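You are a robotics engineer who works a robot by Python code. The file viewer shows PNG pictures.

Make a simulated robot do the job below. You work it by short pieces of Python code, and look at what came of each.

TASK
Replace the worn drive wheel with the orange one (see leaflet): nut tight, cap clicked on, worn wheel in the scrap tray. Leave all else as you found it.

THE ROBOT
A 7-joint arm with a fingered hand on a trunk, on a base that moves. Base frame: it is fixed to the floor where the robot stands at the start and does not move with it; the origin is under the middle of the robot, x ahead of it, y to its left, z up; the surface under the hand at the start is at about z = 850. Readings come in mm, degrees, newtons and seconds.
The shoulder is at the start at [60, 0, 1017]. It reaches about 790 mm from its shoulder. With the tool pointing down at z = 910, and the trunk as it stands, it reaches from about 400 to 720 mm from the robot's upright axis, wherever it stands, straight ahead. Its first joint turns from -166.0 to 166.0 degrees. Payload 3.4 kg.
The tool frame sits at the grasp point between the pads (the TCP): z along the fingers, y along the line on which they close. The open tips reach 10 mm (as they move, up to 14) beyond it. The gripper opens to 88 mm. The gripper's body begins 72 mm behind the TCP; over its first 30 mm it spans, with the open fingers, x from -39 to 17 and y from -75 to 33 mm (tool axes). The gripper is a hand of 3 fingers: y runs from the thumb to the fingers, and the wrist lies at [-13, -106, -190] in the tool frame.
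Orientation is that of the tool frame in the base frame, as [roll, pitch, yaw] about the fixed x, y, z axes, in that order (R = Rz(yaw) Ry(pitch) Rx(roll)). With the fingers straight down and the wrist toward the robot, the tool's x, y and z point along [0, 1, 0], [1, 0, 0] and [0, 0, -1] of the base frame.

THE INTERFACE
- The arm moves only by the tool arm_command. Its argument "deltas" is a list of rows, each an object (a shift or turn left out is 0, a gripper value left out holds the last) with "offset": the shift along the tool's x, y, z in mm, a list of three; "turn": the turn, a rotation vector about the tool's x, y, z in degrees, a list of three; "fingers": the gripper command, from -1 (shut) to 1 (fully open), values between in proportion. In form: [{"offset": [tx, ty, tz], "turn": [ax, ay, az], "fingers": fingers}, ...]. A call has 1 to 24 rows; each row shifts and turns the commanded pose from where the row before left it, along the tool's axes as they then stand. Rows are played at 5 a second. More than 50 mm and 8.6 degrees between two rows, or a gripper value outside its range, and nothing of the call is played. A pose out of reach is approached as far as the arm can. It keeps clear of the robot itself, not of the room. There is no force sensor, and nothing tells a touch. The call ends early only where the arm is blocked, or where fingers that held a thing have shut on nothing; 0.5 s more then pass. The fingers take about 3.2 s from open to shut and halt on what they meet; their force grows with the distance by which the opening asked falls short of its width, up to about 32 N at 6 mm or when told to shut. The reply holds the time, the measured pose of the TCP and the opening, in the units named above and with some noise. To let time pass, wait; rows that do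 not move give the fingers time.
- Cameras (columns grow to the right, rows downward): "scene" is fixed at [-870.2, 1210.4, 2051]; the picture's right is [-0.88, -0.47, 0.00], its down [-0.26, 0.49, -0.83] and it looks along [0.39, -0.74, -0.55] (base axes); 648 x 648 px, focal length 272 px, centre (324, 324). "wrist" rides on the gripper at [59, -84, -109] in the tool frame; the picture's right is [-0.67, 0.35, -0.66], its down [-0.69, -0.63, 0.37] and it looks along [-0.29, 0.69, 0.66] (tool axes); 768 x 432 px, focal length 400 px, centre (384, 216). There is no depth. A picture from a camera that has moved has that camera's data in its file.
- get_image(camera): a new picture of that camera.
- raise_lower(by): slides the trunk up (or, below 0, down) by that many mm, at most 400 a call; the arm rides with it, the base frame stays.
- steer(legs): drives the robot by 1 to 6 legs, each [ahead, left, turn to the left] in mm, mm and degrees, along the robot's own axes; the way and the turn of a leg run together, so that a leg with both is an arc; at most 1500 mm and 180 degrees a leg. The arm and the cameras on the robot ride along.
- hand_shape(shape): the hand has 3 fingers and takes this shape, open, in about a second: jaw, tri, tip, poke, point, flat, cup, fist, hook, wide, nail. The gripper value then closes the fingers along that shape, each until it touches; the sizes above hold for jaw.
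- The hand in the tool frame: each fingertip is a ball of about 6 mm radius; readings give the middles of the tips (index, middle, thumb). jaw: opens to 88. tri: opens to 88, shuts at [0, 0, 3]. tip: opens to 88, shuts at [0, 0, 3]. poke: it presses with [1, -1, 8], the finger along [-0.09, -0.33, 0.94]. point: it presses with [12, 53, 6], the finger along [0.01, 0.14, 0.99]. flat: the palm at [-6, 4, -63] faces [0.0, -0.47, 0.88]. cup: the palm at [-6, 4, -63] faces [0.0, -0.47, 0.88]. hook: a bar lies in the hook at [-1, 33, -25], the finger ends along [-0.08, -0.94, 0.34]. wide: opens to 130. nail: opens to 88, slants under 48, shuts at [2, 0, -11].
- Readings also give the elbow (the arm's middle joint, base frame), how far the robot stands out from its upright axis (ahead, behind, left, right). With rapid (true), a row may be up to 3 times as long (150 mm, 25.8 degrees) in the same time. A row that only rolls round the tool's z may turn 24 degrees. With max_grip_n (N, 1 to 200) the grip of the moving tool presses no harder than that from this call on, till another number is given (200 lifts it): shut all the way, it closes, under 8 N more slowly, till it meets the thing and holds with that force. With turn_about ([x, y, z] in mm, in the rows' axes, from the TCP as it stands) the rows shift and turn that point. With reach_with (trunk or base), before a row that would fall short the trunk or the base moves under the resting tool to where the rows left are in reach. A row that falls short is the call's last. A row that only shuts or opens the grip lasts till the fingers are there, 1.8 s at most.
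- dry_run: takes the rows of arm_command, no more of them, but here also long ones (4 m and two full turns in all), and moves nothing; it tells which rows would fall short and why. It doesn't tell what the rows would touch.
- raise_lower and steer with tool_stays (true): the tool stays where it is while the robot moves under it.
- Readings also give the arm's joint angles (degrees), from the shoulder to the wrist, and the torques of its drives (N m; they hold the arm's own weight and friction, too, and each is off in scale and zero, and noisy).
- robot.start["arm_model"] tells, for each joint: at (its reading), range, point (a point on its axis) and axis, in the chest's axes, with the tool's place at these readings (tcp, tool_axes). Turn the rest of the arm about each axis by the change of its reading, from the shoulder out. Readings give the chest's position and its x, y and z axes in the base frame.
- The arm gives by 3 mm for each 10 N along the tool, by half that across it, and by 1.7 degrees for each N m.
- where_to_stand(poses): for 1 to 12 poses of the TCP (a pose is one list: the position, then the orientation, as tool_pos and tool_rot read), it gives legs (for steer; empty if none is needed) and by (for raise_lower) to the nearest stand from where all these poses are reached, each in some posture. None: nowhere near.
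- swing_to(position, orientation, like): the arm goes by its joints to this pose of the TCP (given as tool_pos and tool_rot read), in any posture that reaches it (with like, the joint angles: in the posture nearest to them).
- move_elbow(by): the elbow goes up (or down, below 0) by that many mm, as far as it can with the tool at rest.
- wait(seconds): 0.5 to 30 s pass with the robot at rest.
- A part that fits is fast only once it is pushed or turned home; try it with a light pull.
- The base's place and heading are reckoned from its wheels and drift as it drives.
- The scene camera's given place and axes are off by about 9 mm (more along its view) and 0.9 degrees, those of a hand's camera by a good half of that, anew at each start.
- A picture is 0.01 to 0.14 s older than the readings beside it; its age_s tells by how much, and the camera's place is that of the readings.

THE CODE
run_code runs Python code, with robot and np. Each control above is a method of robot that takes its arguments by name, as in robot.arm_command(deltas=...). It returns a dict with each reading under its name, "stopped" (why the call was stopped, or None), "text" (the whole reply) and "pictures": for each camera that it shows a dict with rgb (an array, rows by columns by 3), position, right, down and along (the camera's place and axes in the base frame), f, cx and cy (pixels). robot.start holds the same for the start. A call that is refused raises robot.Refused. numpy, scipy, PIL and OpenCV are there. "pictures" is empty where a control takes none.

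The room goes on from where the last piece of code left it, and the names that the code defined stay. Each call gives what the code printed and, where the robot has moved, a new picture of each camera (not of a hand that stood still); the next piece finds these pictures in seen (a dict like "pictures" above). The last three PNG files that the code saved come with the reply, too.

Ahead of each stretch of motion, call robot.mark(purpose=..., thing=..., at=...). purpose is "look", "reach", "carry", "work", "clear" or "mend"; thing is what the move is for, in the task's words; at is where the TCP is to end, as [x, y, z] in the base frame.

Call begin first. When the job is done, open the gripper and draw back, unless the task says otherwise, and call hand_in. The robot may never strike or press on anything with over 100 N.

Request:
begin()

```text
The code runs in /workdir/runs/start0.
time: 0.0
tool_pos: [433.4, 138.8, 1070.7]
tool_rot: [-179.9, 0.0, 90.0]
opening: 87.5
shape: jaw
fingertips: [[5.5, 47.9, 2.0], [-8.4, 49.1, 3.5], [-0.2, -50.4, 0.4]]
joint angles: [-21.4, -10.8, 3.4, 110.6, -19.2, 47.5, 33.8]
joint torques: [0.09, -5.02, -0.03, -5.66, -0.14, -0.37, 0.02]
elbow: [44.6, -5.0, 1282.1]
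trunk travel left (down, up): [-490.0, 100.0]
robot x, y, heading: [2.1, 0.5, 0.1]
stands out: [498.0, 245.0, 241.0, 236.0]
chest position: [0.2, 0.0, 1017.5]
chest axes: [[1.0, 0.0, 0.0006], [0.0, 1.0, -0.0007], [-0.0006, 0.0007, 1.0]]
at 0 s; pictures: scene, wrist
```

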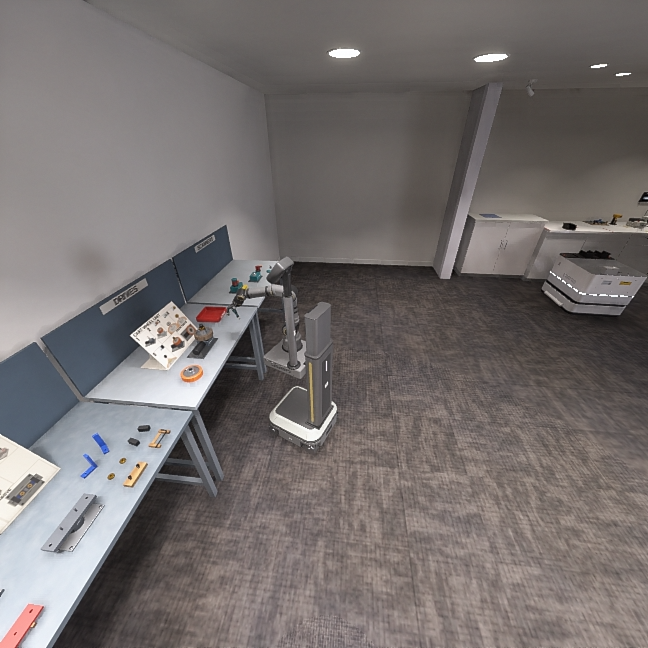

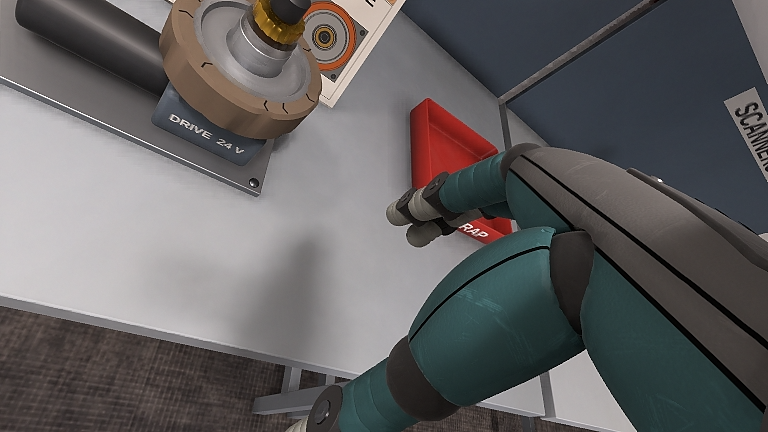

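```python
from PIL import Image
import json
s=robot.start
print({k:v for k,v in s.items() if k not in('pictures','text')})
for k,p in s['pictures'].items():
    print(k,{a:b for a,b in p.items() if a!='rgb'})
im=Image.fromarray(s['pictures']['scene']['rgb'])
im.crop((110,260,290,420)).resize((1260,1120),Image.LANCZOS).save('a.png')
Image.fromarray(s['pictures']['wrist']['rgb']).resize((1536,864),Image.LANCZOS).save('b.png')
```

```text
{'stopped': None, 'time': 0.0, 'tool_pos': [433.4, 138.8, 1070.7], 'tool_rot': [-179.9, 0.0, 90.0], 'opening': 87.5, 'shape': 'jaw', 'fingertips': [[5.5, 47.9, 2.0], [-8.4, 49.1, 3.5], [-0.2, -50.4, 0.4]], 'joint angles': [-21.4, -10.8, 3.4, 110.6, -19.2, 47.5, 33.8], 'joint torques': [0.09, -5.02, -0.03, -5.66, -0.14, -0.37, 0.02], 'elbow': [44.6, -5.0, 1282.1], 'trunk travel left (down, up)': [-490.0, 100.0], 'robot x, y, heading': [2.1, 0.5, 0.1], 'stands out': [498.0, 245.0, 241.0, 236.0], 'chest position': [0.2, 0.0, 1017.5], 'chest axes': [[1.0, 0.0, 0.0006], [0.0, 1.0, -0.0007], [-0.0006, 0.0007, 1.0]], 'arm_model': {'at': [-21.41, -10.84, 3.37, 110.62, -19.21, 47.55, 33.79], 'range': [[-164.0, 164.0], [-84.0, 118.0], [-147.0, 147.0], [2.0, 147.0], [-164.0, 164.0], [-115.0, 115.0], [-172.0, 172.0]], 'point': [[60.5, -0.6, -153.2], [60.6, -0.7, 0.3], [46.9, -6.1, 77.0], [45.7, -4.6, 262.5], [139.9, 38.9, 279.3], [329.1, 125.6, 243.3], [371.2, 125.7, 187.4]], 'axis': [[-0.0006, 0.0007, -1.0], [-0.3651, 0.931, 0.0009], [-0.1745, -0.0693, 0.9822], [-0.4182, 0.9083, -0.0102], [0.8958, 0.4105, -0.1704], [-0.4444, 0.8313, -0.3338], [0.6013, 0.0006, -0.7991]], 'slides': [False, False, False, False, False, False, False], 'tcp': [434.9, 138.4, 53.4], 'tool_axes': [[-0.0001, 1.0, 0.0006], [1.0, 0.0001, -0.0007], [-0.0007, 0.0006, -1.0]]}}
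scene {'position': array([-870.2, 1210.4, 2051. ]), 'right': array([-0.8839, -0.4676,  0.    ]), 'down': array([-0.2578,  0.4873, -0.8343]), 'along': array([ 0.3901, -0.7375, -0.5513]), 'f': 271.9, 'cx': 324.0, 'cy': 324.0, 'age_s': 0.087}
wrist {'position': array([ 350. ,  199.1, 1179.3]), 'right': array([ 0.3491, -0.6682,  0.657 ]), 'down': array([-0.6291, -0.6868, -0.3641]), 'along': array([ 0.6945, -0.2862, -0.6601]), 'f': 399.8, 'cx': 384.0, 'cy': 216.0, 'age_s': 0.053}
at 0 s; pictures: a.png, b.png
```

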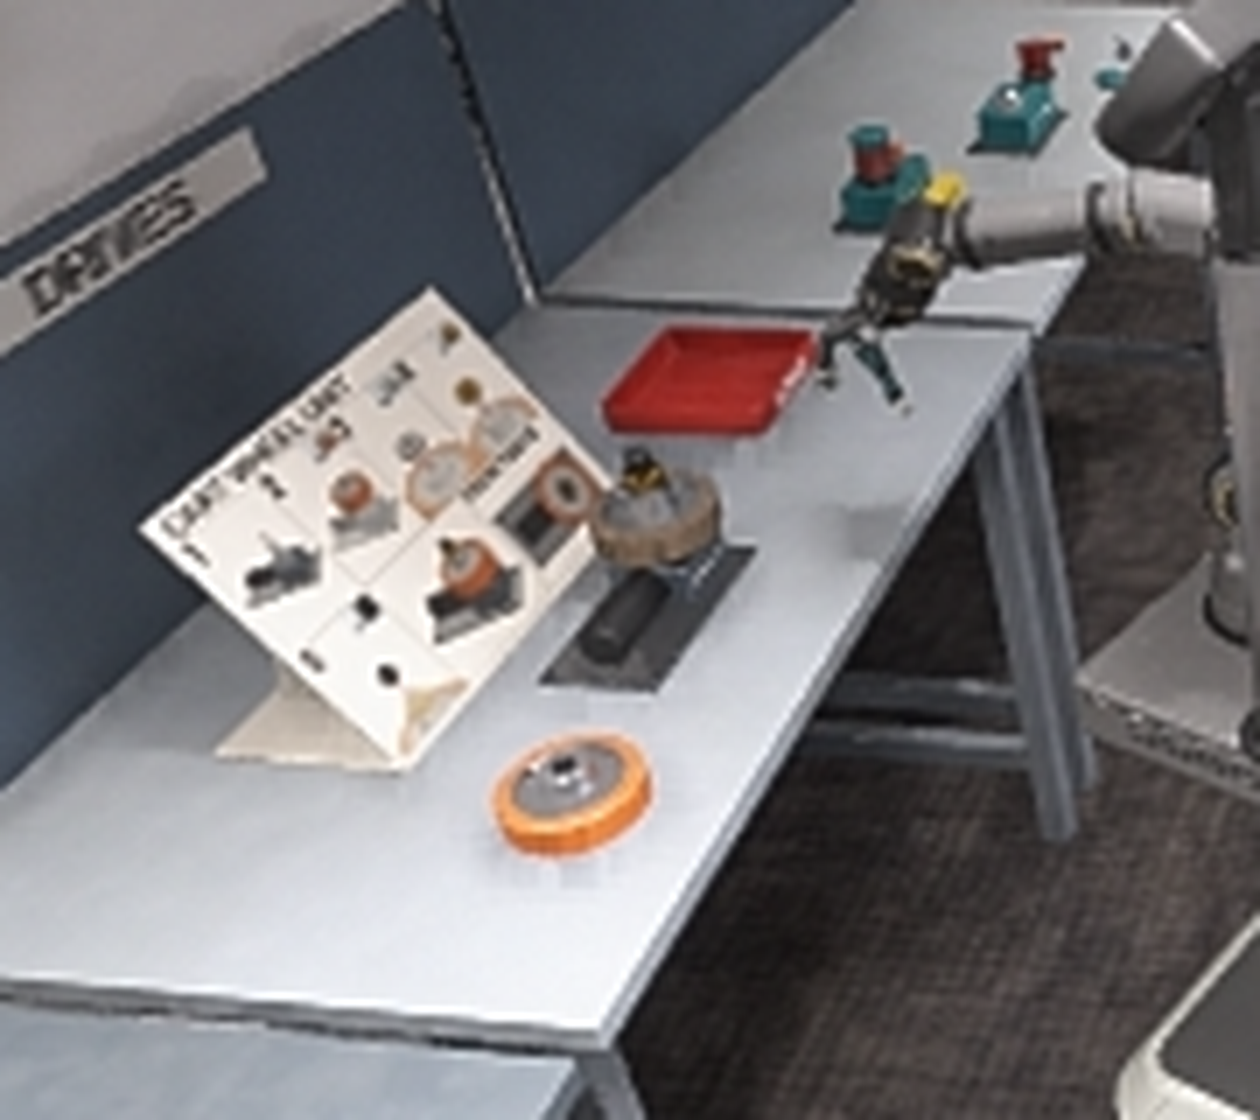

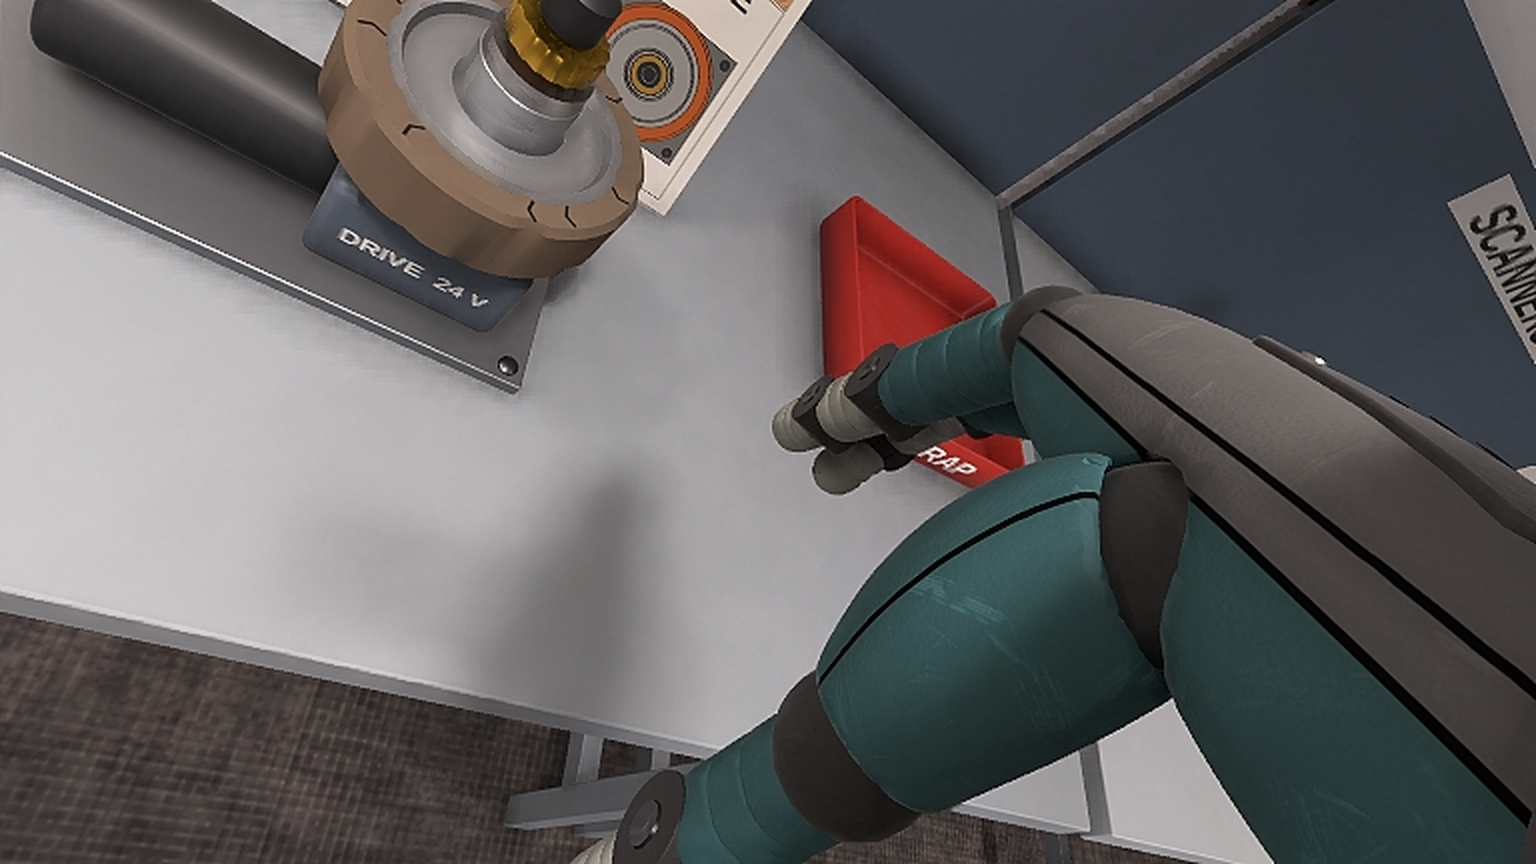

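```python
from scipy.spatial.transform import Rotation as Rot
import cv2
np.set_printoptions(precision=2,suppress=True)
def ray(p,u,v):
    d=p['along']+p['right']*(u-p['cx'])/p['f']+p['down']*(v-p['cy'])/p['f']
    return np.array(p['position'],float),d/np.linalg.norm(d)
def onz(p,u,v,z):
    o,d=ray(p,u,v); return o+d*(z-o[2])/d[2]
def proj(p,X):
    X=np.array(X,float)-p['position']
    return np.stack([p['cx']+p['f']*(X@p['right'])/(X@p['along']),p['cy']+p['f']*(X@p['down'])/(X@p['along'])],-1)
def tri(obs):
    A=np.zeros((3,3));b=np.zeros(3)
    for p,u,v in obs:
        o,d=ray(p,u,v);M=np.eye(3)-np.outer(d,d);A+=M;b+=M@o
    X=np.linalg.solve(A,b)
    return X,[np.round(proj(p,X)-[u,v],1) for p,u,v in obs]
S0=s['pictures']['scene'];W0=s['pictures']['wrist']
def sc(x,y): return (110+x/7,260+y/7)
print('cap',tri([(S0,*sc(637,457)),(W0,292,2)]))
print('plate corner',tri([(S0,*sc(757,548)),(W0,259,194)]))
print('leaflet corner',onz(W0,332,107,850))
print('tray corner',tri([(S0,*sc(604,402)),(W0,428,98)]))
for n,(x,y,z) in dict(orange=(570,780,875),ohub=(565,765,895),lf1=(410,770,850),lf2=(218,752,850),pl1=(540,683,855),pl2=(658,690,855),pl3=(757,548,855),t1=(604,402,880),t2=(668,328,880),t3=(818,331,880),t4=(770,412,880),c1=(605,1030,850),c2=(1030,328,850),c3=(540,300,850)).items():
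    print(n,onz(S0,*sc(x,y),z))
print(onz(W0,259,196,850),onz(W0,0,296,850),onz(W0,350,372,850))
```

```text
cap (array([ 570.73,  253.66, 1036.42]), [array([0., 0.]), array([ 0.2, -0.2])])
plate corner (array([544.89, 181.25, 895.65]), [array([-1.6, -0.7]), array([-4.8, 13.4])])
leaflet corner [768.12 192.96 850.  ]
tray corner (array([797.92, 121.47, 951.97]), [array([0.3, 0.8]), array([ 4.7, -2.5])])
orange [439.58 493.98 875.  ]
ohub [436.86 495.08 895.  ]
lf1 [607.11 537.86 850.  ]
lf2 [784.85 604.78 850.  ]
pl1 [597.89 402.53 855.  ]
pl2 [489.62 356.82 855.  ]
pl3 [578.1 145.6 855. ]
t1 [918.94  42.7  880.  ]
t2 [ 989.06 -114.66  880.  ]
t3 [ 820.07 -195.68  880.  ]
t4 [732.76 -31.32 880.  ]
c1 [211.01 660.7  850.  ]
c2 [ 631.82 -362.79  850.  ]
c3 [1240.94 -122.96  850.  ]
[589.73 182.42 850.  ] [406.33 251.77 850.  ] [510.93   8.22 850.  ]
at 0 s; pictures: none, as the robot has not moved
```

```python
am=s['arm_model']
q0=np.array(am['at']);PT=np.array(am['point']);AX=np.array(am['axis']);AX/=np.linalg.norm(AX,axis=1)[:,None];RG=np.array(am['range'])
T0p=np.array(am['tcp']);T0R=np.array(am['tool_axes']).T
def fk(q,allp=False):
    R=np.eye(3);t=np.zeros(3);pts=[];axs=[]
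    for i in range(7):
        pts.append(R@PT[i]+t);axs.append(R@AX[i])
        Ri=Rot.from_rotvec(AX[i]*np.radians(q[i]-q0[i])).as_matrix()
        t=R@(PT[i]-Ri@PT[i])+t;R=R@Ri
    if allp: return R@T0p+t,R@T0R,np.array(pts),np.array(axs)
    return R@T0p+t,R@T0R
def ik(p,R,q,n=100):
    q=np.array(q,float)
    for k in range(n):
        P,RR,pts,axs=fk(q,True)
        e=np.r_[(p-P)/300,Rot.from_matrix(R@RR.T).as_rotvec()]
        J=np.vstack([np.cross(axs,P-pts).T/300,axs.T])
        Ji=J.T@np.linalg.inv(J@J.T+1e-4*np.eye(6))
        g=-((q-RG.mean(1))/(RG[:,1]-RG[:,0])*2)**5*0.1
        dq=Ji@e+(np.eye(7)-Ji@J)@g*(k<n/3)
        m=np.abs(dq).max()
        if m>0.2:dq*=0.2/m
        q=np.clip(q+np.degrees(dq),RG[:,0],RG[:,1])
        if k>8 and np.linalg.norm(e)<3e-4: break
    return q,np.linalg.norm(e)<3e-3
def Rdown(a):  # a = heading of tool y in base frame
    return Rot.from_euler('xyz',[180,0,90+a],degrees=True).as_matrix()
def eul(R): return Rot.from_matrix(R).as_euler('xyz',degrees=True)
for dz in (0,80):
  for r in (450,500,550,620):
    out=[]
    for sg in (1,-1):
        q,ok=ik(np.array([r,60,1010-1017-dz]),Rdown(0),q0);a=0
        while ok and abs(a)<200:
            a+=sg*10;ql=q;q,ok=ik(np.array([r,60,1010-1017-dz]),Rdown(a),q)
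        out.append((a-sg*10,np.round(ql)))
    print(dz,r,out)
print(robot.where_to_stand(poses=[[571,254,1010,180,0,113],[571,254,1010,180,0,30],[571,254,1010,180,0,-160],[465,480,880,180,0,135],[860,-70,900,180,0,90]])['text'])
im.crop((240,240,360,460)).resize((720,1320),Image.LANCZOS).save('a.png')
```

```text
0 450 [(160, array([   6.,   37.,   18.,   61.,    8.,  115., -147.])), (-140, array([-32.,  35., -24.,  66.,  -6., 113., 147.]))]
0 500 [(130, array([   8.,   44.,   14.,   49.,   20.,  109., -123.])), (-120, array([-32.,  42., -27.,  55., -11., 109., 126.]))]
0 550 [(110, array([  10.,   55.,   21.,   31.,   19.,  106., -102.])), (-110, array([-27.,  57., -32.,  30.,  -7., 114., 112.]))]
0 620 [(70, array([ 12.,  54.,  24.,  33.,  16.,  81., -71.])), (-70, array([-27.,  54., -30.,  36., -13.,  87.,  80.]))]
80 450 [(190, array([  15.,   48.,   44.,   69.,  -21.,  110., -163.])), (-180, array([-39.,  52., -54.,  69.,  33., 114., 167.]))]
80 500 [(160, array([  12.,   60.,   40.,   45.,  -12.,  114., -141.])), (-150, array([-31.,  59., -43.,  49.,  17., 115., 147.]))]
80 550 [(120, array([  16.,   64.,   41.,   37.,   -2.,  101., -110.])), (-120, array([-29.,  64., -40.,  36.,   5., 109., 123.]))]
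80 620 [(80, array([ 17.,  64.,  38.,  36.,   3.,  79., -80.])), (-80, array([-29.,  62., -35.,  38.,  -6.,  85.,  91.]))]
legs: [[225.0, 0.0, 0.0]]
by: 0.0
at 0 s; pictures: scene, wrist, a.png
```

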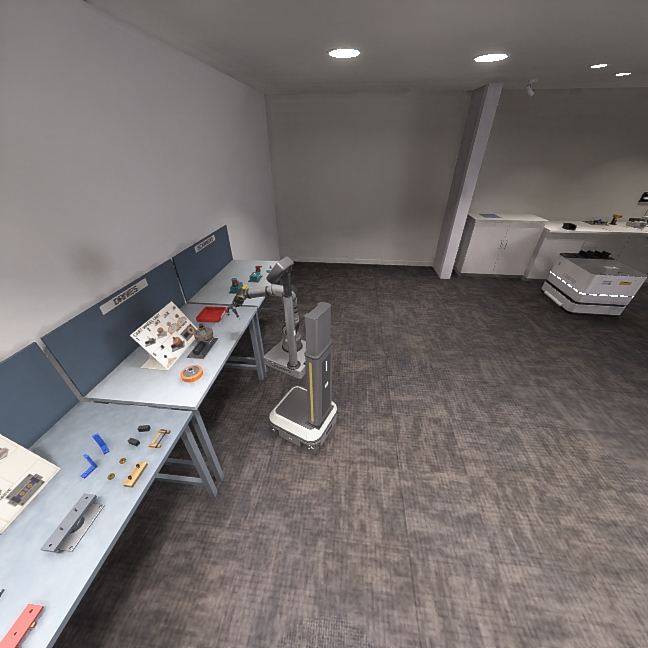

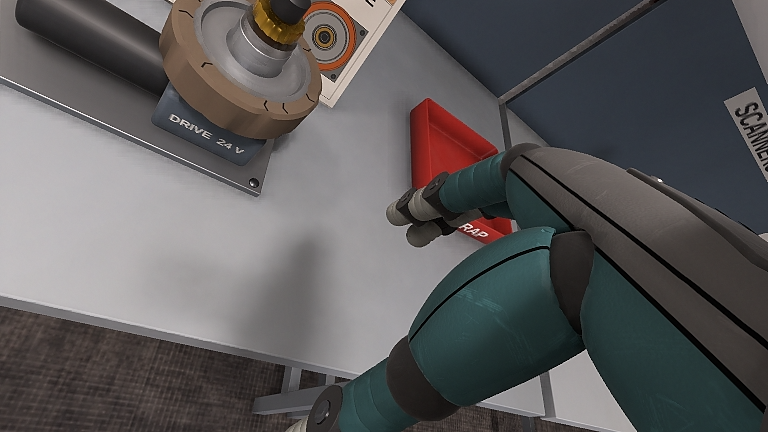

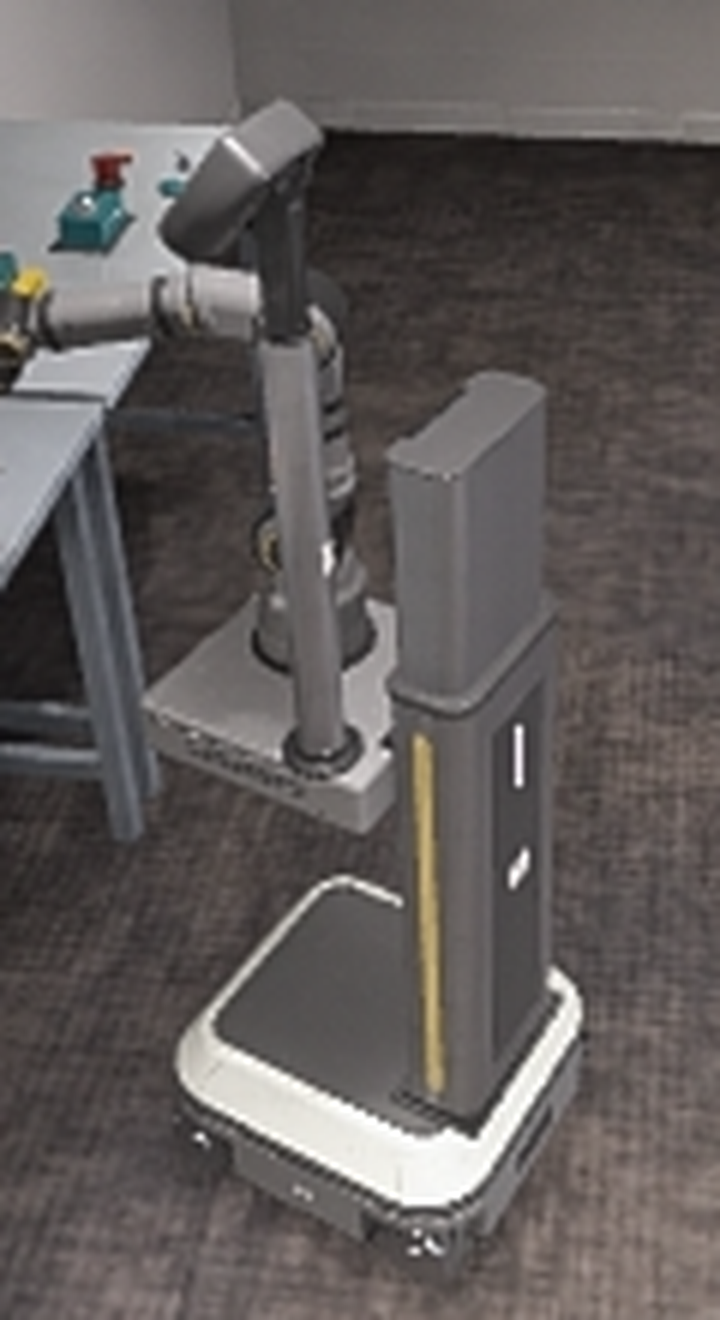

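```python
print(onz(S0,264.2,356.7,860))
robot.mark(purpose="reach",thing="cap on the drive",at=[513,282,1130])
r=robot.raise_lower(by=60)
r=robot.steer(legs=[[163,-49,23]])
print(r['text'])
```

```text
[141.43 157.54 860.  ]
time: 3.4
tool_pos: [512.9, 281.0, 1129.6]
tool_rot: [179.9, 0.1, 112.8]
opening: 87.7
shape: jaw
fingertips: [[5.5, 47.9, 2.0], [-8.4, 49.1, 3.5], [-0.2, -50.4, 0.4]]
joint angles: [-21.3, -10.8, 3.5, 110.7, -19.3, 47.5, 33.8]
joint torques: [-0.21, -5.06, -0.1, -5.6, -0.1, -0.41, 0.01]
elbow: [210.7, 0.5, 1341.4]
trunk travel left (down, up): [-551.0, 39.0]
robot x, y, heading: [165.7, -11.9, 23.0]
stands out: [498.0, 264.0, 269.0, 277.0]
chest position: [166.2, -15.9, 1076.8]
chest axes: [[0.9217, 0.3878, 0.0004], [-0.3878, 0.9217, -0.0007], [-0.0007, 0.0004, 1.0]]
at 3 s; pictures: scene, wrist
```

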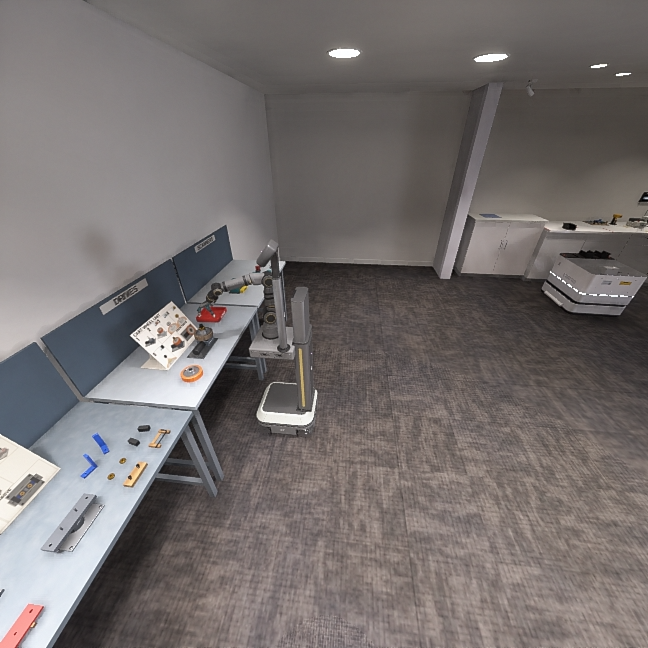

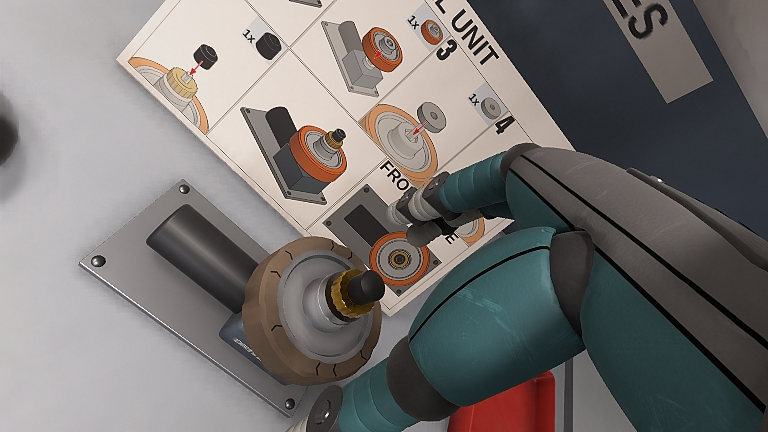

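```python
def grab(cam='wrist',n=6):
    ps=[robot.get_image(camera=cam) for i in range(n)]
    pp=[p['pictures'][cam] for p in ps]
    p=dict(pp[-1])
    p['rgb']=np.clip(np.mean([q['rgb'].astype(float) for q in pp],0)+.5,0,255).astype(np.uint8)
    for k in('position','right','down','along'): p[k]=np.mean([q[k] for q in pp],0)
    p['raw']=ps[-1]
    return p
W1=grab()
print(W1['raw']['text'])
def zoom(p,box,k,name,gam=1.0,grid=0):
    a=p['rgb'] if isinstance(p,dict) else p
    a=(255*(a/255.)**gam).astype(np.uint8)
    im=Image.fromarray(a).crop(box).resize((int((box[2]-box[0])*k),int((box[3]-box[1])*k)),Image.BICUBIC)
    im.save(name);return im
Image.fromarray(W1['rgb']).crop((100,0,600,340)).resize((1750,1190),Image.BICUBIC).rotate(48,Image.BICUBIC,expand=True).crop((150,400,1850,1650)).save('a.png')
zoom(W1,(220,220,410,400),6,'b.png',0.7)
```

```text
taken
at 3 s; pictures: a.png, b.png
```

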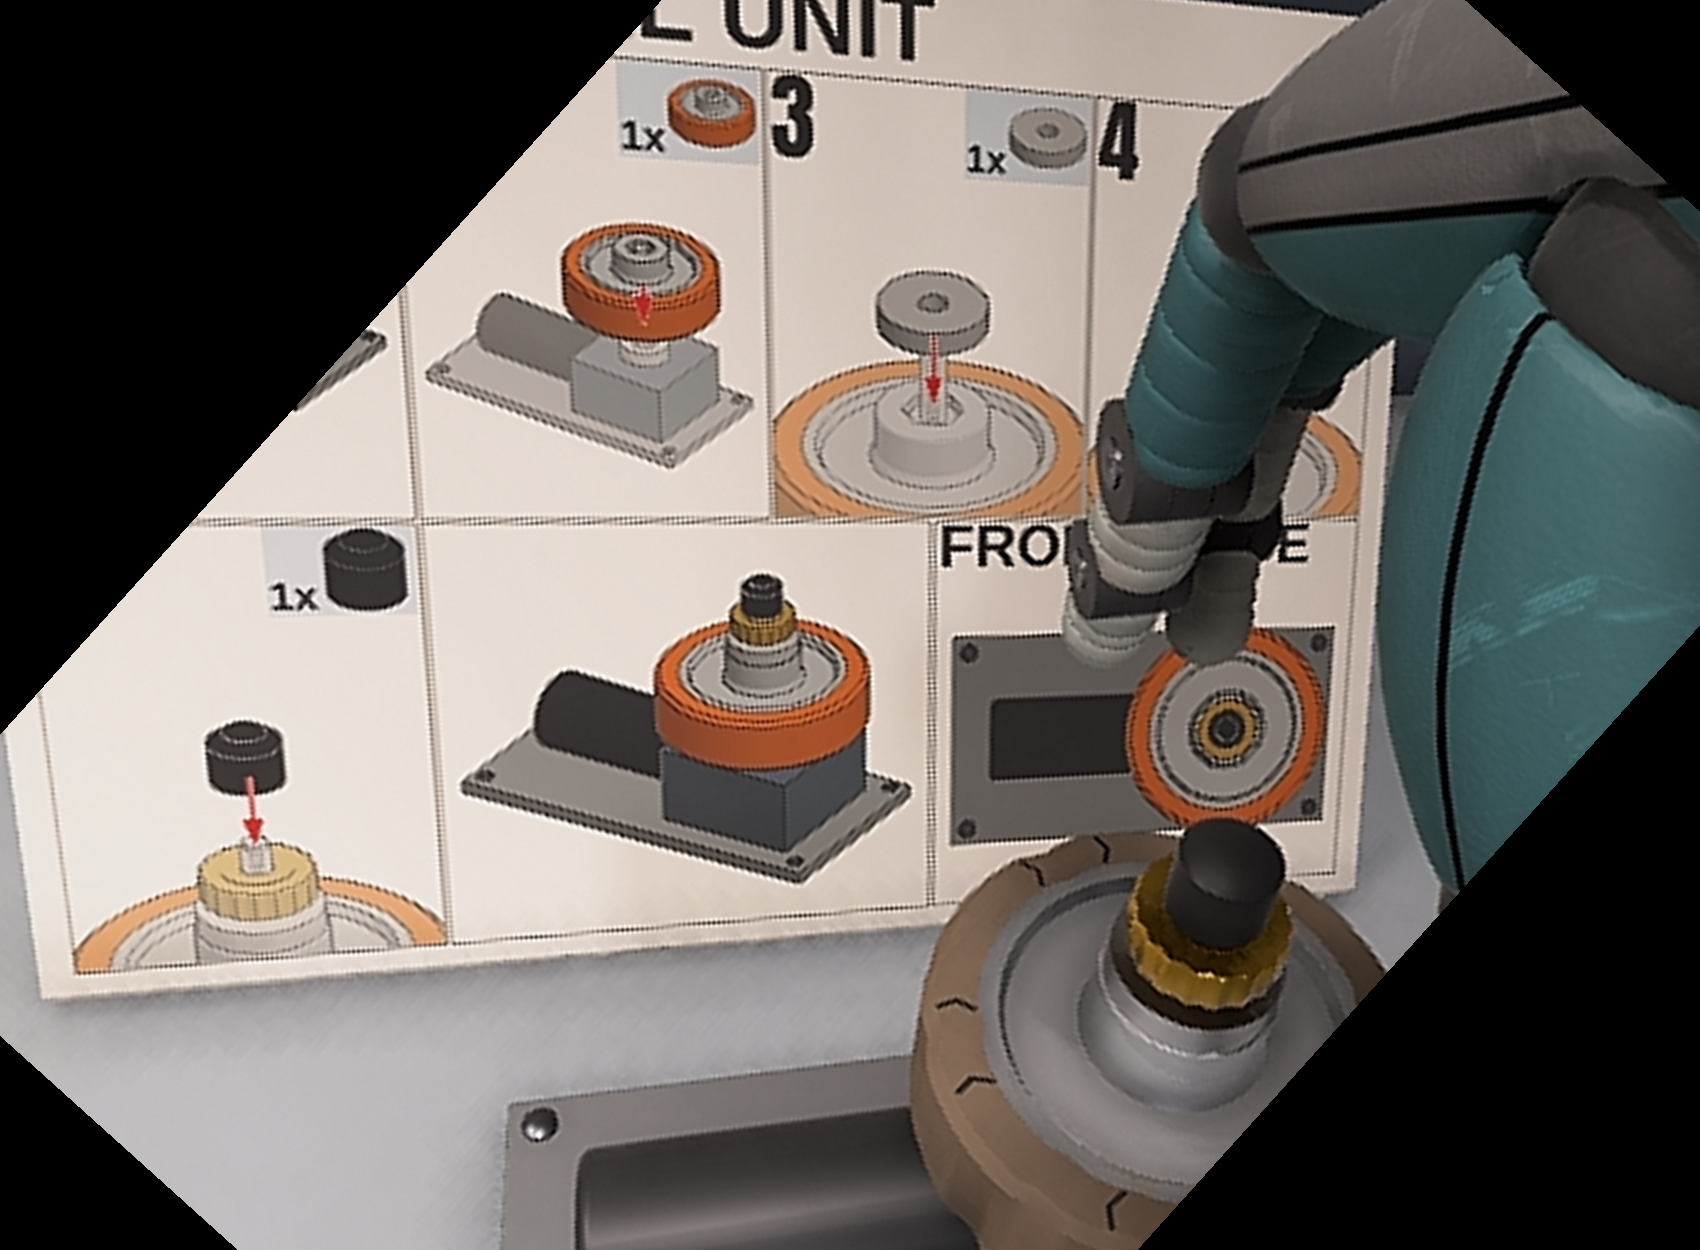

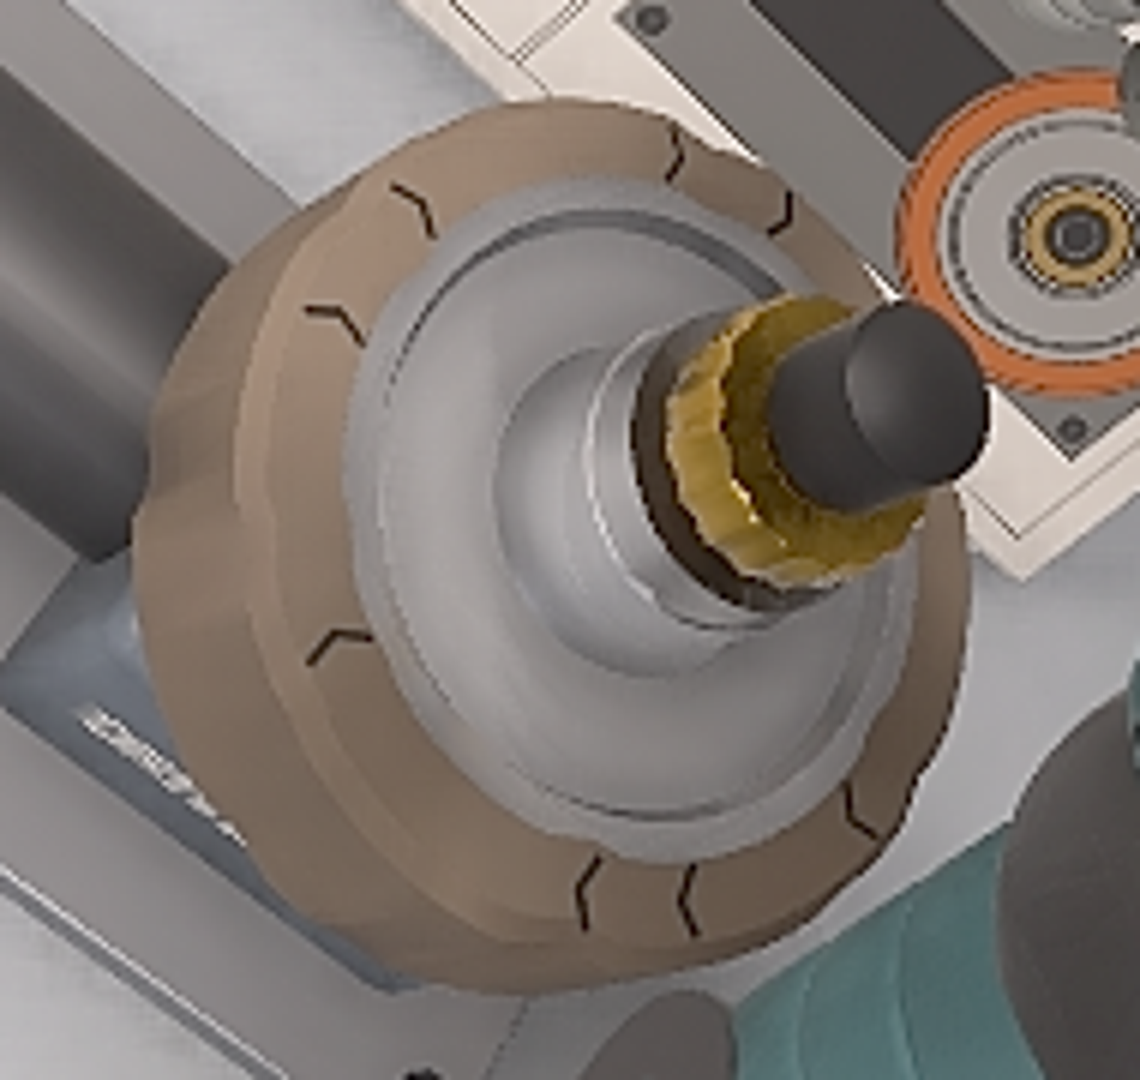

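```python
zoom(W0,(150,0,340,200),6,'a.png',0.7)
print({k:v for k,v in W1.items() if k not in('rgb','raw')}, W1['raw'].keys())
zoom(W1,(60,170,320,430),4,'b.png',0.8)
```

```text
{'position': array([ 412.4,  304.4, 1238.4]), 'right': array([ 0.58, -0.48,  0.66]), 'down': array([-0.31, -0.88, -0.37]), 'along': array([ 0.75,  0.01, -0.66]), 'f': 399.8, 'cx': 384.0, 'cy': 216.0, 'age_s': 0.04} dict_keys(['stopped', 'text', 'taken', 'pictures'])
at 3 s; pictures: a.png, b.png
```

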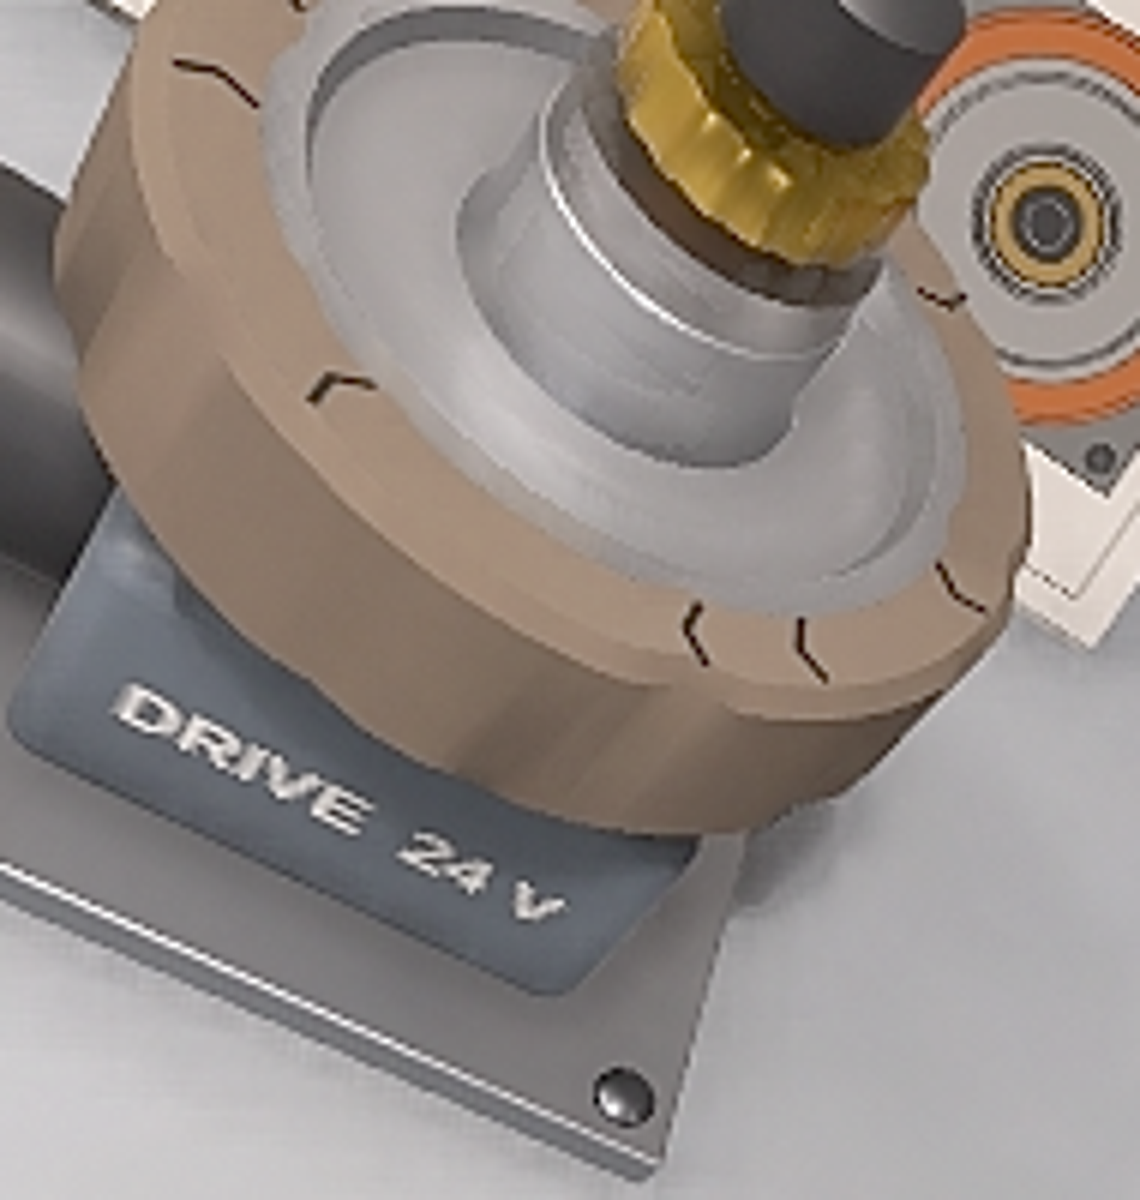

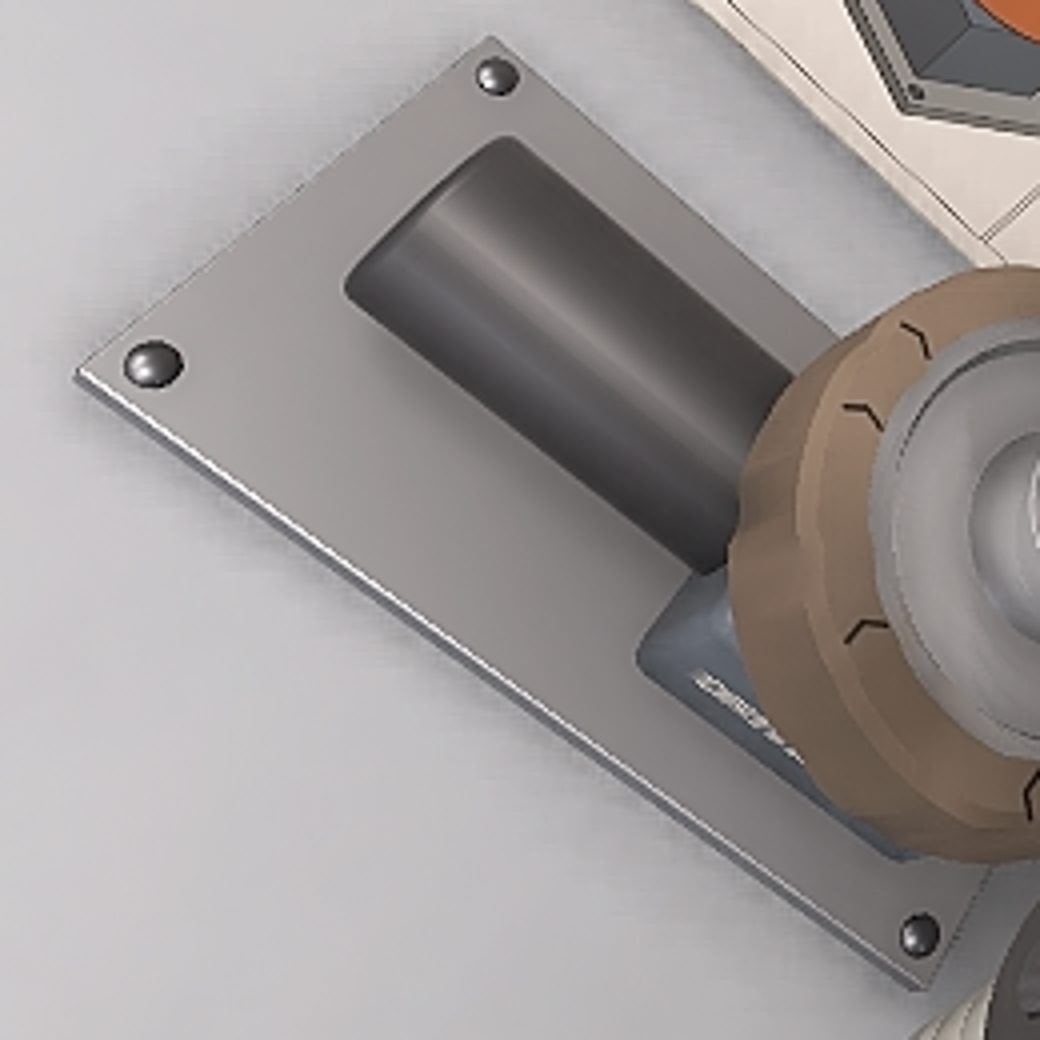

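```python
z0=lambda x,y:(150+x/6,y/6)
z1=lambda x,y:(220+x/6,220+y/6)
pairs=dict(A=((215,70),(342,313)),B=((328,379),(337,635)),C=((688,627),(580,895)),D=((800,651),(683,903)),E=((953,594),(851,820)),F=((950,304),(787,220)),Lc=((1088,650),(1025,583)),Lw=((1049,222),(1076,237)))
for k,(a,b) in pairs.items(): print(k,tri([(W0,*z0(*a)),(W1,*z1(*b))]))
print('bolt',tri([(W0,*z0(624,1097)),(W1,60+920/4,170+934/4)]))
print('corner',tri([(W0,*z0(645,1180)),(W1,60+920/4,170+992/4)]))
```

```text
A (array([586.46, 309.04, 956.3 ]), [array([1.9, 0. ]), array([-1.6, -0.2])])
B (array([563.83, 273.86, 956.67]), [array([ 2. , -0.1]), array([-1.7, -0.2])])
C (array([574.88, 229.09, 958.9 ]), [array([ 1.6, -0.1]), array([-1.5, -0.2])])
D (array([588.61, 218.8 , 956.82]), [array([ 1.6, -0.1]), array([-1.6, -0.2])])
E (array([618.6 , 211.62, 956.93]), [array([ 1.6, -0.1]), array([-1.5, -0.3])])
F (array([737.43, 269.18, 890.19]), [array([-16.6,  -4.3]), array([13.8,  6.7])])
Lc (array([761.57, 190.99, 855.46]), [array([ 2. , -0.2]), array([-1.9, -0.3])])
Lw (array([770.67, 253.02, 909.92]), [array([ 1. , -0.1]), array([-0.9, -0.2])])
bolt (array([590.1 , 193.82, 861.05]), [array([ 1.4, -0.2]), array([-1.3, -0.1])])
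corner (array([585.16, 182.18, 856.27]), [array([ 1.9, -0.3]), array([-1.9, -0.2])])
at 3 s; pictures: none, as the robot has not moved
```

```python
from scipy.optimize import least_squares
from PIL import ImageDraw
def circfit(p,pts,z):
    P=np.array([onz(p,u,v,z)[:2] for u,v in pts])
    r=least_squares(lambda x:np.linalg.norm(P-x[:2],axis=1)-x[2],np.r_[P.mean(0),10])
    return r.x,np.round(r.fun,1)
def coax(p,pts,c,z):
    f=lambda x:[np.linalg.norm(onz(p,u,v,x[0])[:2]-c)-x[1] for u,v in pts]
    r=least_squares(f,[z,15]);return r.x,np.round(r.fun,1)
L=lambda f,l:[f(*a) for a in l]
rim=L(z1,[(600,208),(480,255),(393,380),(378,500),(400,630),(470,745),(560,803),(650,820),(760,790),(840,715),(700,232)])
c,res=circfit(W1,rim,957);print(c,res)
for n,l,z in [('wtop',[(632,440),(650,370),(645,510),(700,585),(760,612),(700,318)],985),('wbot',[(590,450),(610,375),(605,530),(660,605),(730,628)],975),('hubbase',[(495,490),(530,390),(520,590),(590,660),(660,678)],955),('captop',[(848,380),(870,320),(910,300),(970,345),(990,410),(965,470),(920,487),(865,445)],1020),('capbot',[(768,410),(785,355),(790,470),(850,513)],1000),('nuttop',[(722,420),(745,335),(800,295),(750,500),(830,565),(900,545),(925,505)],1000),('nutbot',[(668,430),(690,365),(690,515),(790,587)],985)]:
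    print(n,coax(W1,L(z1,l),c[:2],z))
def overlay(p,box,k,name,circles=(),points=(),gam=0.7,lines=()):
    im=zoom(p,box,k,name,gam);d=ImageDraw.Draw(im)
    th=np.linspace(0,2*np.pi,61)
    for (x,y,z,r) in circles:
        uv=(proj(p,np.c_[x+r*np.cos(th),y+r*np.sin(th),z+0*th])-box[:2])*k
        for a in uv: d.ellipse([a[0]-1.2,a[1]-1.2,a[0]+1.2,a[1]+1.2],fill=(0,255,0))
    for X in points:
        a=(proj(p,X)-box[:2])*k;d.line([a[0]-7,a[1],a[0]+7,a[1]],fill=(255,0,0));d.line([a[0],a[1]-7,a[0],a[1]+7],fill=(255,0,0))
    for X in lines:
        uv=(proj(p,np.array(X))-box[:2])*k;d.line([tuple(a) for a in uv],fill=(255,0,255))
    im.save(name);return im
Rm=lambda r:Rot.from_euler('xyz',r['tool_rot'],degrees=True).as_matrix()
tips=lambda r:[np.array(r['tool_pos'])+Rm(r)@np.array(t) for t in r['fingertips']]
overlay(W1,(260,170,480,432),4,'a.png',points=tips(r)+[r['tool_pos']])
print(Rm(r).T@(W1['position']-r['tool_pos']),[np.round(Rm(r).T@W1[k],4).tolist() for k in('right','down','along')])
print(Rm(s).T@(W0['position']-s['tool_pos']),[np.round(Rm(s).T@W0[k],4).tolist() for k in('right','down','along')])
```

```text
[615.55 264.27  42.8 ] [ 0.5 -0.5 -0.5 -0.7  0.4  1.   0.3 -0.3 -0.6 -0.1  0.3]
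wtop (array([983.42,  20.32]), array([ 0.1, -0.2,  0.1, -0.1, -0.1,  0.2]))
wbot (array([973.96,  20.69]), array([ 0. ,  0.4, -0.1,  0. , -0.3]))
hubbase (array([955.07,  23.56]), array([ 0.1, -0.2,  0.1, -0.1,  0.2]))
captop (array([1016.99,   11.6 ]), array([-0.1, -0. ,  0.8,  0.2, -0.2, -0.9, -0.1,  0.2]))
capbot (array([1001.66,   11.77]), array([ 0.5,  0.6, -0.5, -0.6]))
nuttop (array([999.15,  17.41]), array([ 0.1,  0. ,  0.8, -0.3,  0. , -0.2, -0.4]))
nutbot (array([987.46,  17.47]), array([ 0.2, -0.3, -0.1,  0.2]))
[  60.33  -83.39 -109.05] [[-0.67, 0.3506, -0.6543], [-0.686, -0.6293, 0.3652], [-0.2837, 0.6935, 0.6622]]
[  60.3   -83.59 -108.45] [[-0.6682, 0.348, -0.6576], [-0.6868, -0.6285, 0.3652], [-0.2862, 0.6957, 0.6589]]
at 3 s; pictures: a.png
```

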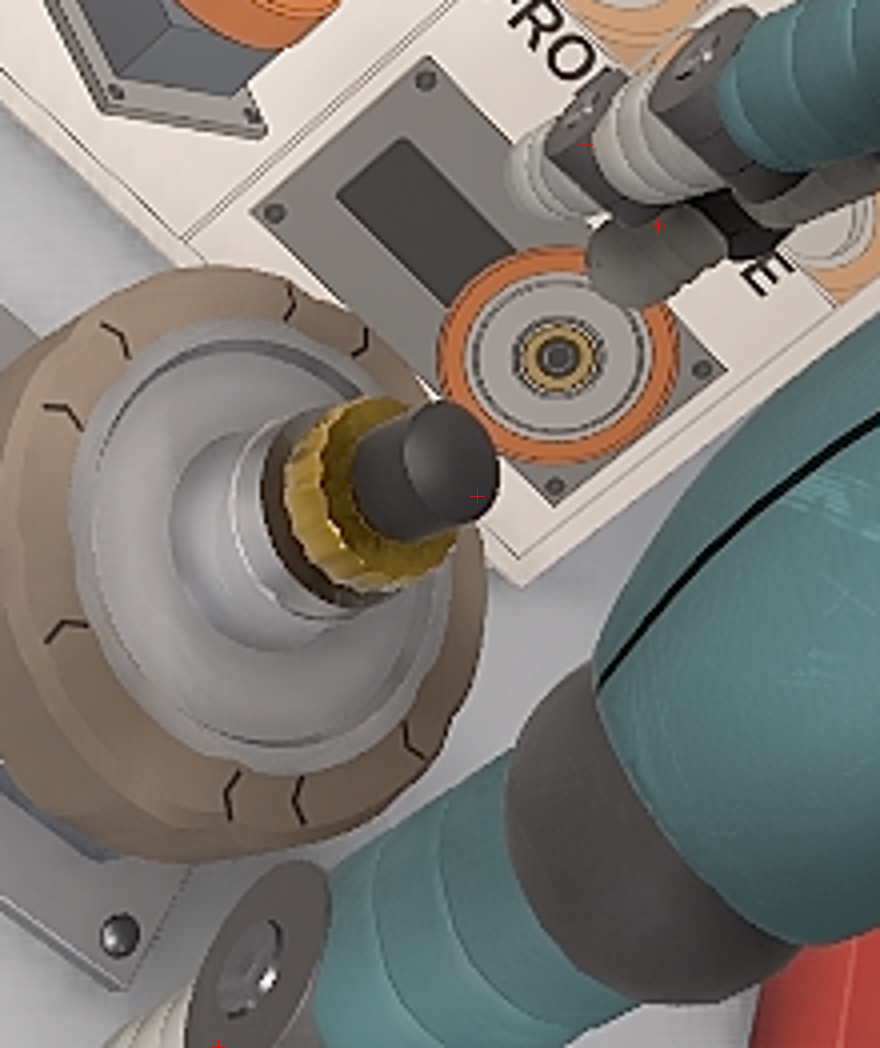

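```python
from scipy.spatial.transform import Slerp
class St: pass
C=St();C.p=np.array(r['tool_pos'],float);C.R=Rdown(22.85);C.f=1.0;C.last=r
views=[]
def fo(mm): return float(np.clip(mm/44-1,-1,1))
def rows_for(poses):
    p,R=C.p,C.R;rows=[]
    for P,RR,f in poses:
        d=dict(offset=(R.T@(np.array(P)-p)).tolist(),turn=Rot.from_matrix(R.T@RR).as_rotvec(degrees=True).tolist())
        if f is not None: d['fingers']=float(f)
        rows.append(d);p,R=np.array(P,float),RR
    return rows
def head(R): return np.degrees(np.arctan2(R[1,1],R[0,1]))
def play(poses,quiet=False,**kw):
    for i in range(0,len(poses),24):
        ch=poses[i:i+24]
        r=robot.arm_command(deltas=rows_for(ch),**kw)
        C.p,C.R=np.array(ch[-1][0],float),ch[-1][1]
        for c_ in ch:
            if c_[2] is not None: C.f=c_[2]
        C.last=r
        if not quiet or r['stopped']: report(r)
        if r['stopped']: raise RuntimeError(r['text'])
    return r
def report(r):
    print('t',r['time'],'pos',r['tool_pos'],'err',np.array(r['tool_pos'])-C.p,'rerr',Rot.from_matrix(Rm(r)@C.R.T).as_rotvec(degrees=True),'head %.1f'%head(Rm(r)),'open',r['opening'],'stop',r['stopped'])
    print('   tips',r['fingertips'],'q',r['joint angles'],'tq',r['joint torques'])
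def seg(p0,R0,p1,R1,v=30,w=7,n=None,ease=True):
    p0=np.array(p0,float);p1=np.array(p1,float)
    rv=Rot.from_matrix(R1@R0.T).as_rotvec()
    k=1.5 if ease else 1
    if n is None: n=max(1,int(np.ceil(k*max(np.linalg.norm(p1-p0)/v,np.degrees(np.linalg.norm(rv))/w))))
    out=[]
    for i in range(1,n+1):
        t=i/n
        if ease: t=t*t*(3-2*t)
        out.append([p0+(p1-p0)*t,Rot.from_rotvec(rv*t).as_matrix()@R0,None])
    return out
def go(p,R=None,f=None,v=35,w=8,n=None,**kw):
    R=C.R if R is None else (Rdown(R) if np.isscalar(R) else R)
    ps=seg(C.p,C.R,p,R,v,w,n)
    if f is not None: ps[0][2]=f
    return play(ps,**kw)
def snap(name):
    r=C.last
    p=dict(robot.get_image(camera='wrist')['pictures']['wrist'])
    p['name']=name;p['r']={k:v for k,v in r.items() if k!='pictures'};p['cmd']=(C.p.copy(),C.R.copy())
    views.append(p);V[name]=p;return p
V={}
snap('v1')
robot.mark(purpose="reach",thing="cap",at=[615,264,1012])
go([562,272,1095],8,f=fo(60));snap('v2')
go([612,264,1052],-12);snap('v3')
print(C.last['pictures'].keys())
Image.fromarray(V['v2']['rgb']).save('a.png')
```

```text
t 5.5 pos [563.3, 272.0, 1095.3] err [1.3 0.  0.3] rerr [-0.11  0.08  0.2 ] head 8.2 open 59.0 stop None
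   tips [[5.0, 34.5, 3.9], [-8.5, 36.1, 3.6], [0.4, -37.6, 2.6]] q [-17.5, -1.3, 4.5, 107.4, -29.4, 46.9, 51.8] tq [0.19, -6.08, -0.12, -5.78, -0.25, -0.38, 0.03]
t 6.9 pos [611.9, 263.9, 1052.0] err [-0.1 -0.1  0. ] rerr [-0.1   0.02 -0.2 ] head -12.2 open 59.0 stop None
   tips [[5.1, 36.8, 4.2], [-8.5, 36.1, 3.6], [0.4, -37.6, 2.6]] q [-17.8, 12.1, 2.7, 99.4, -39.3, 52.5, 75.4] tq [-0.28, -8.01, -0.2, -5.43, -0.37, -0.07, 0.03]
dict_keys([])
at 7 s; pictures: scene, wrist, a.png
```

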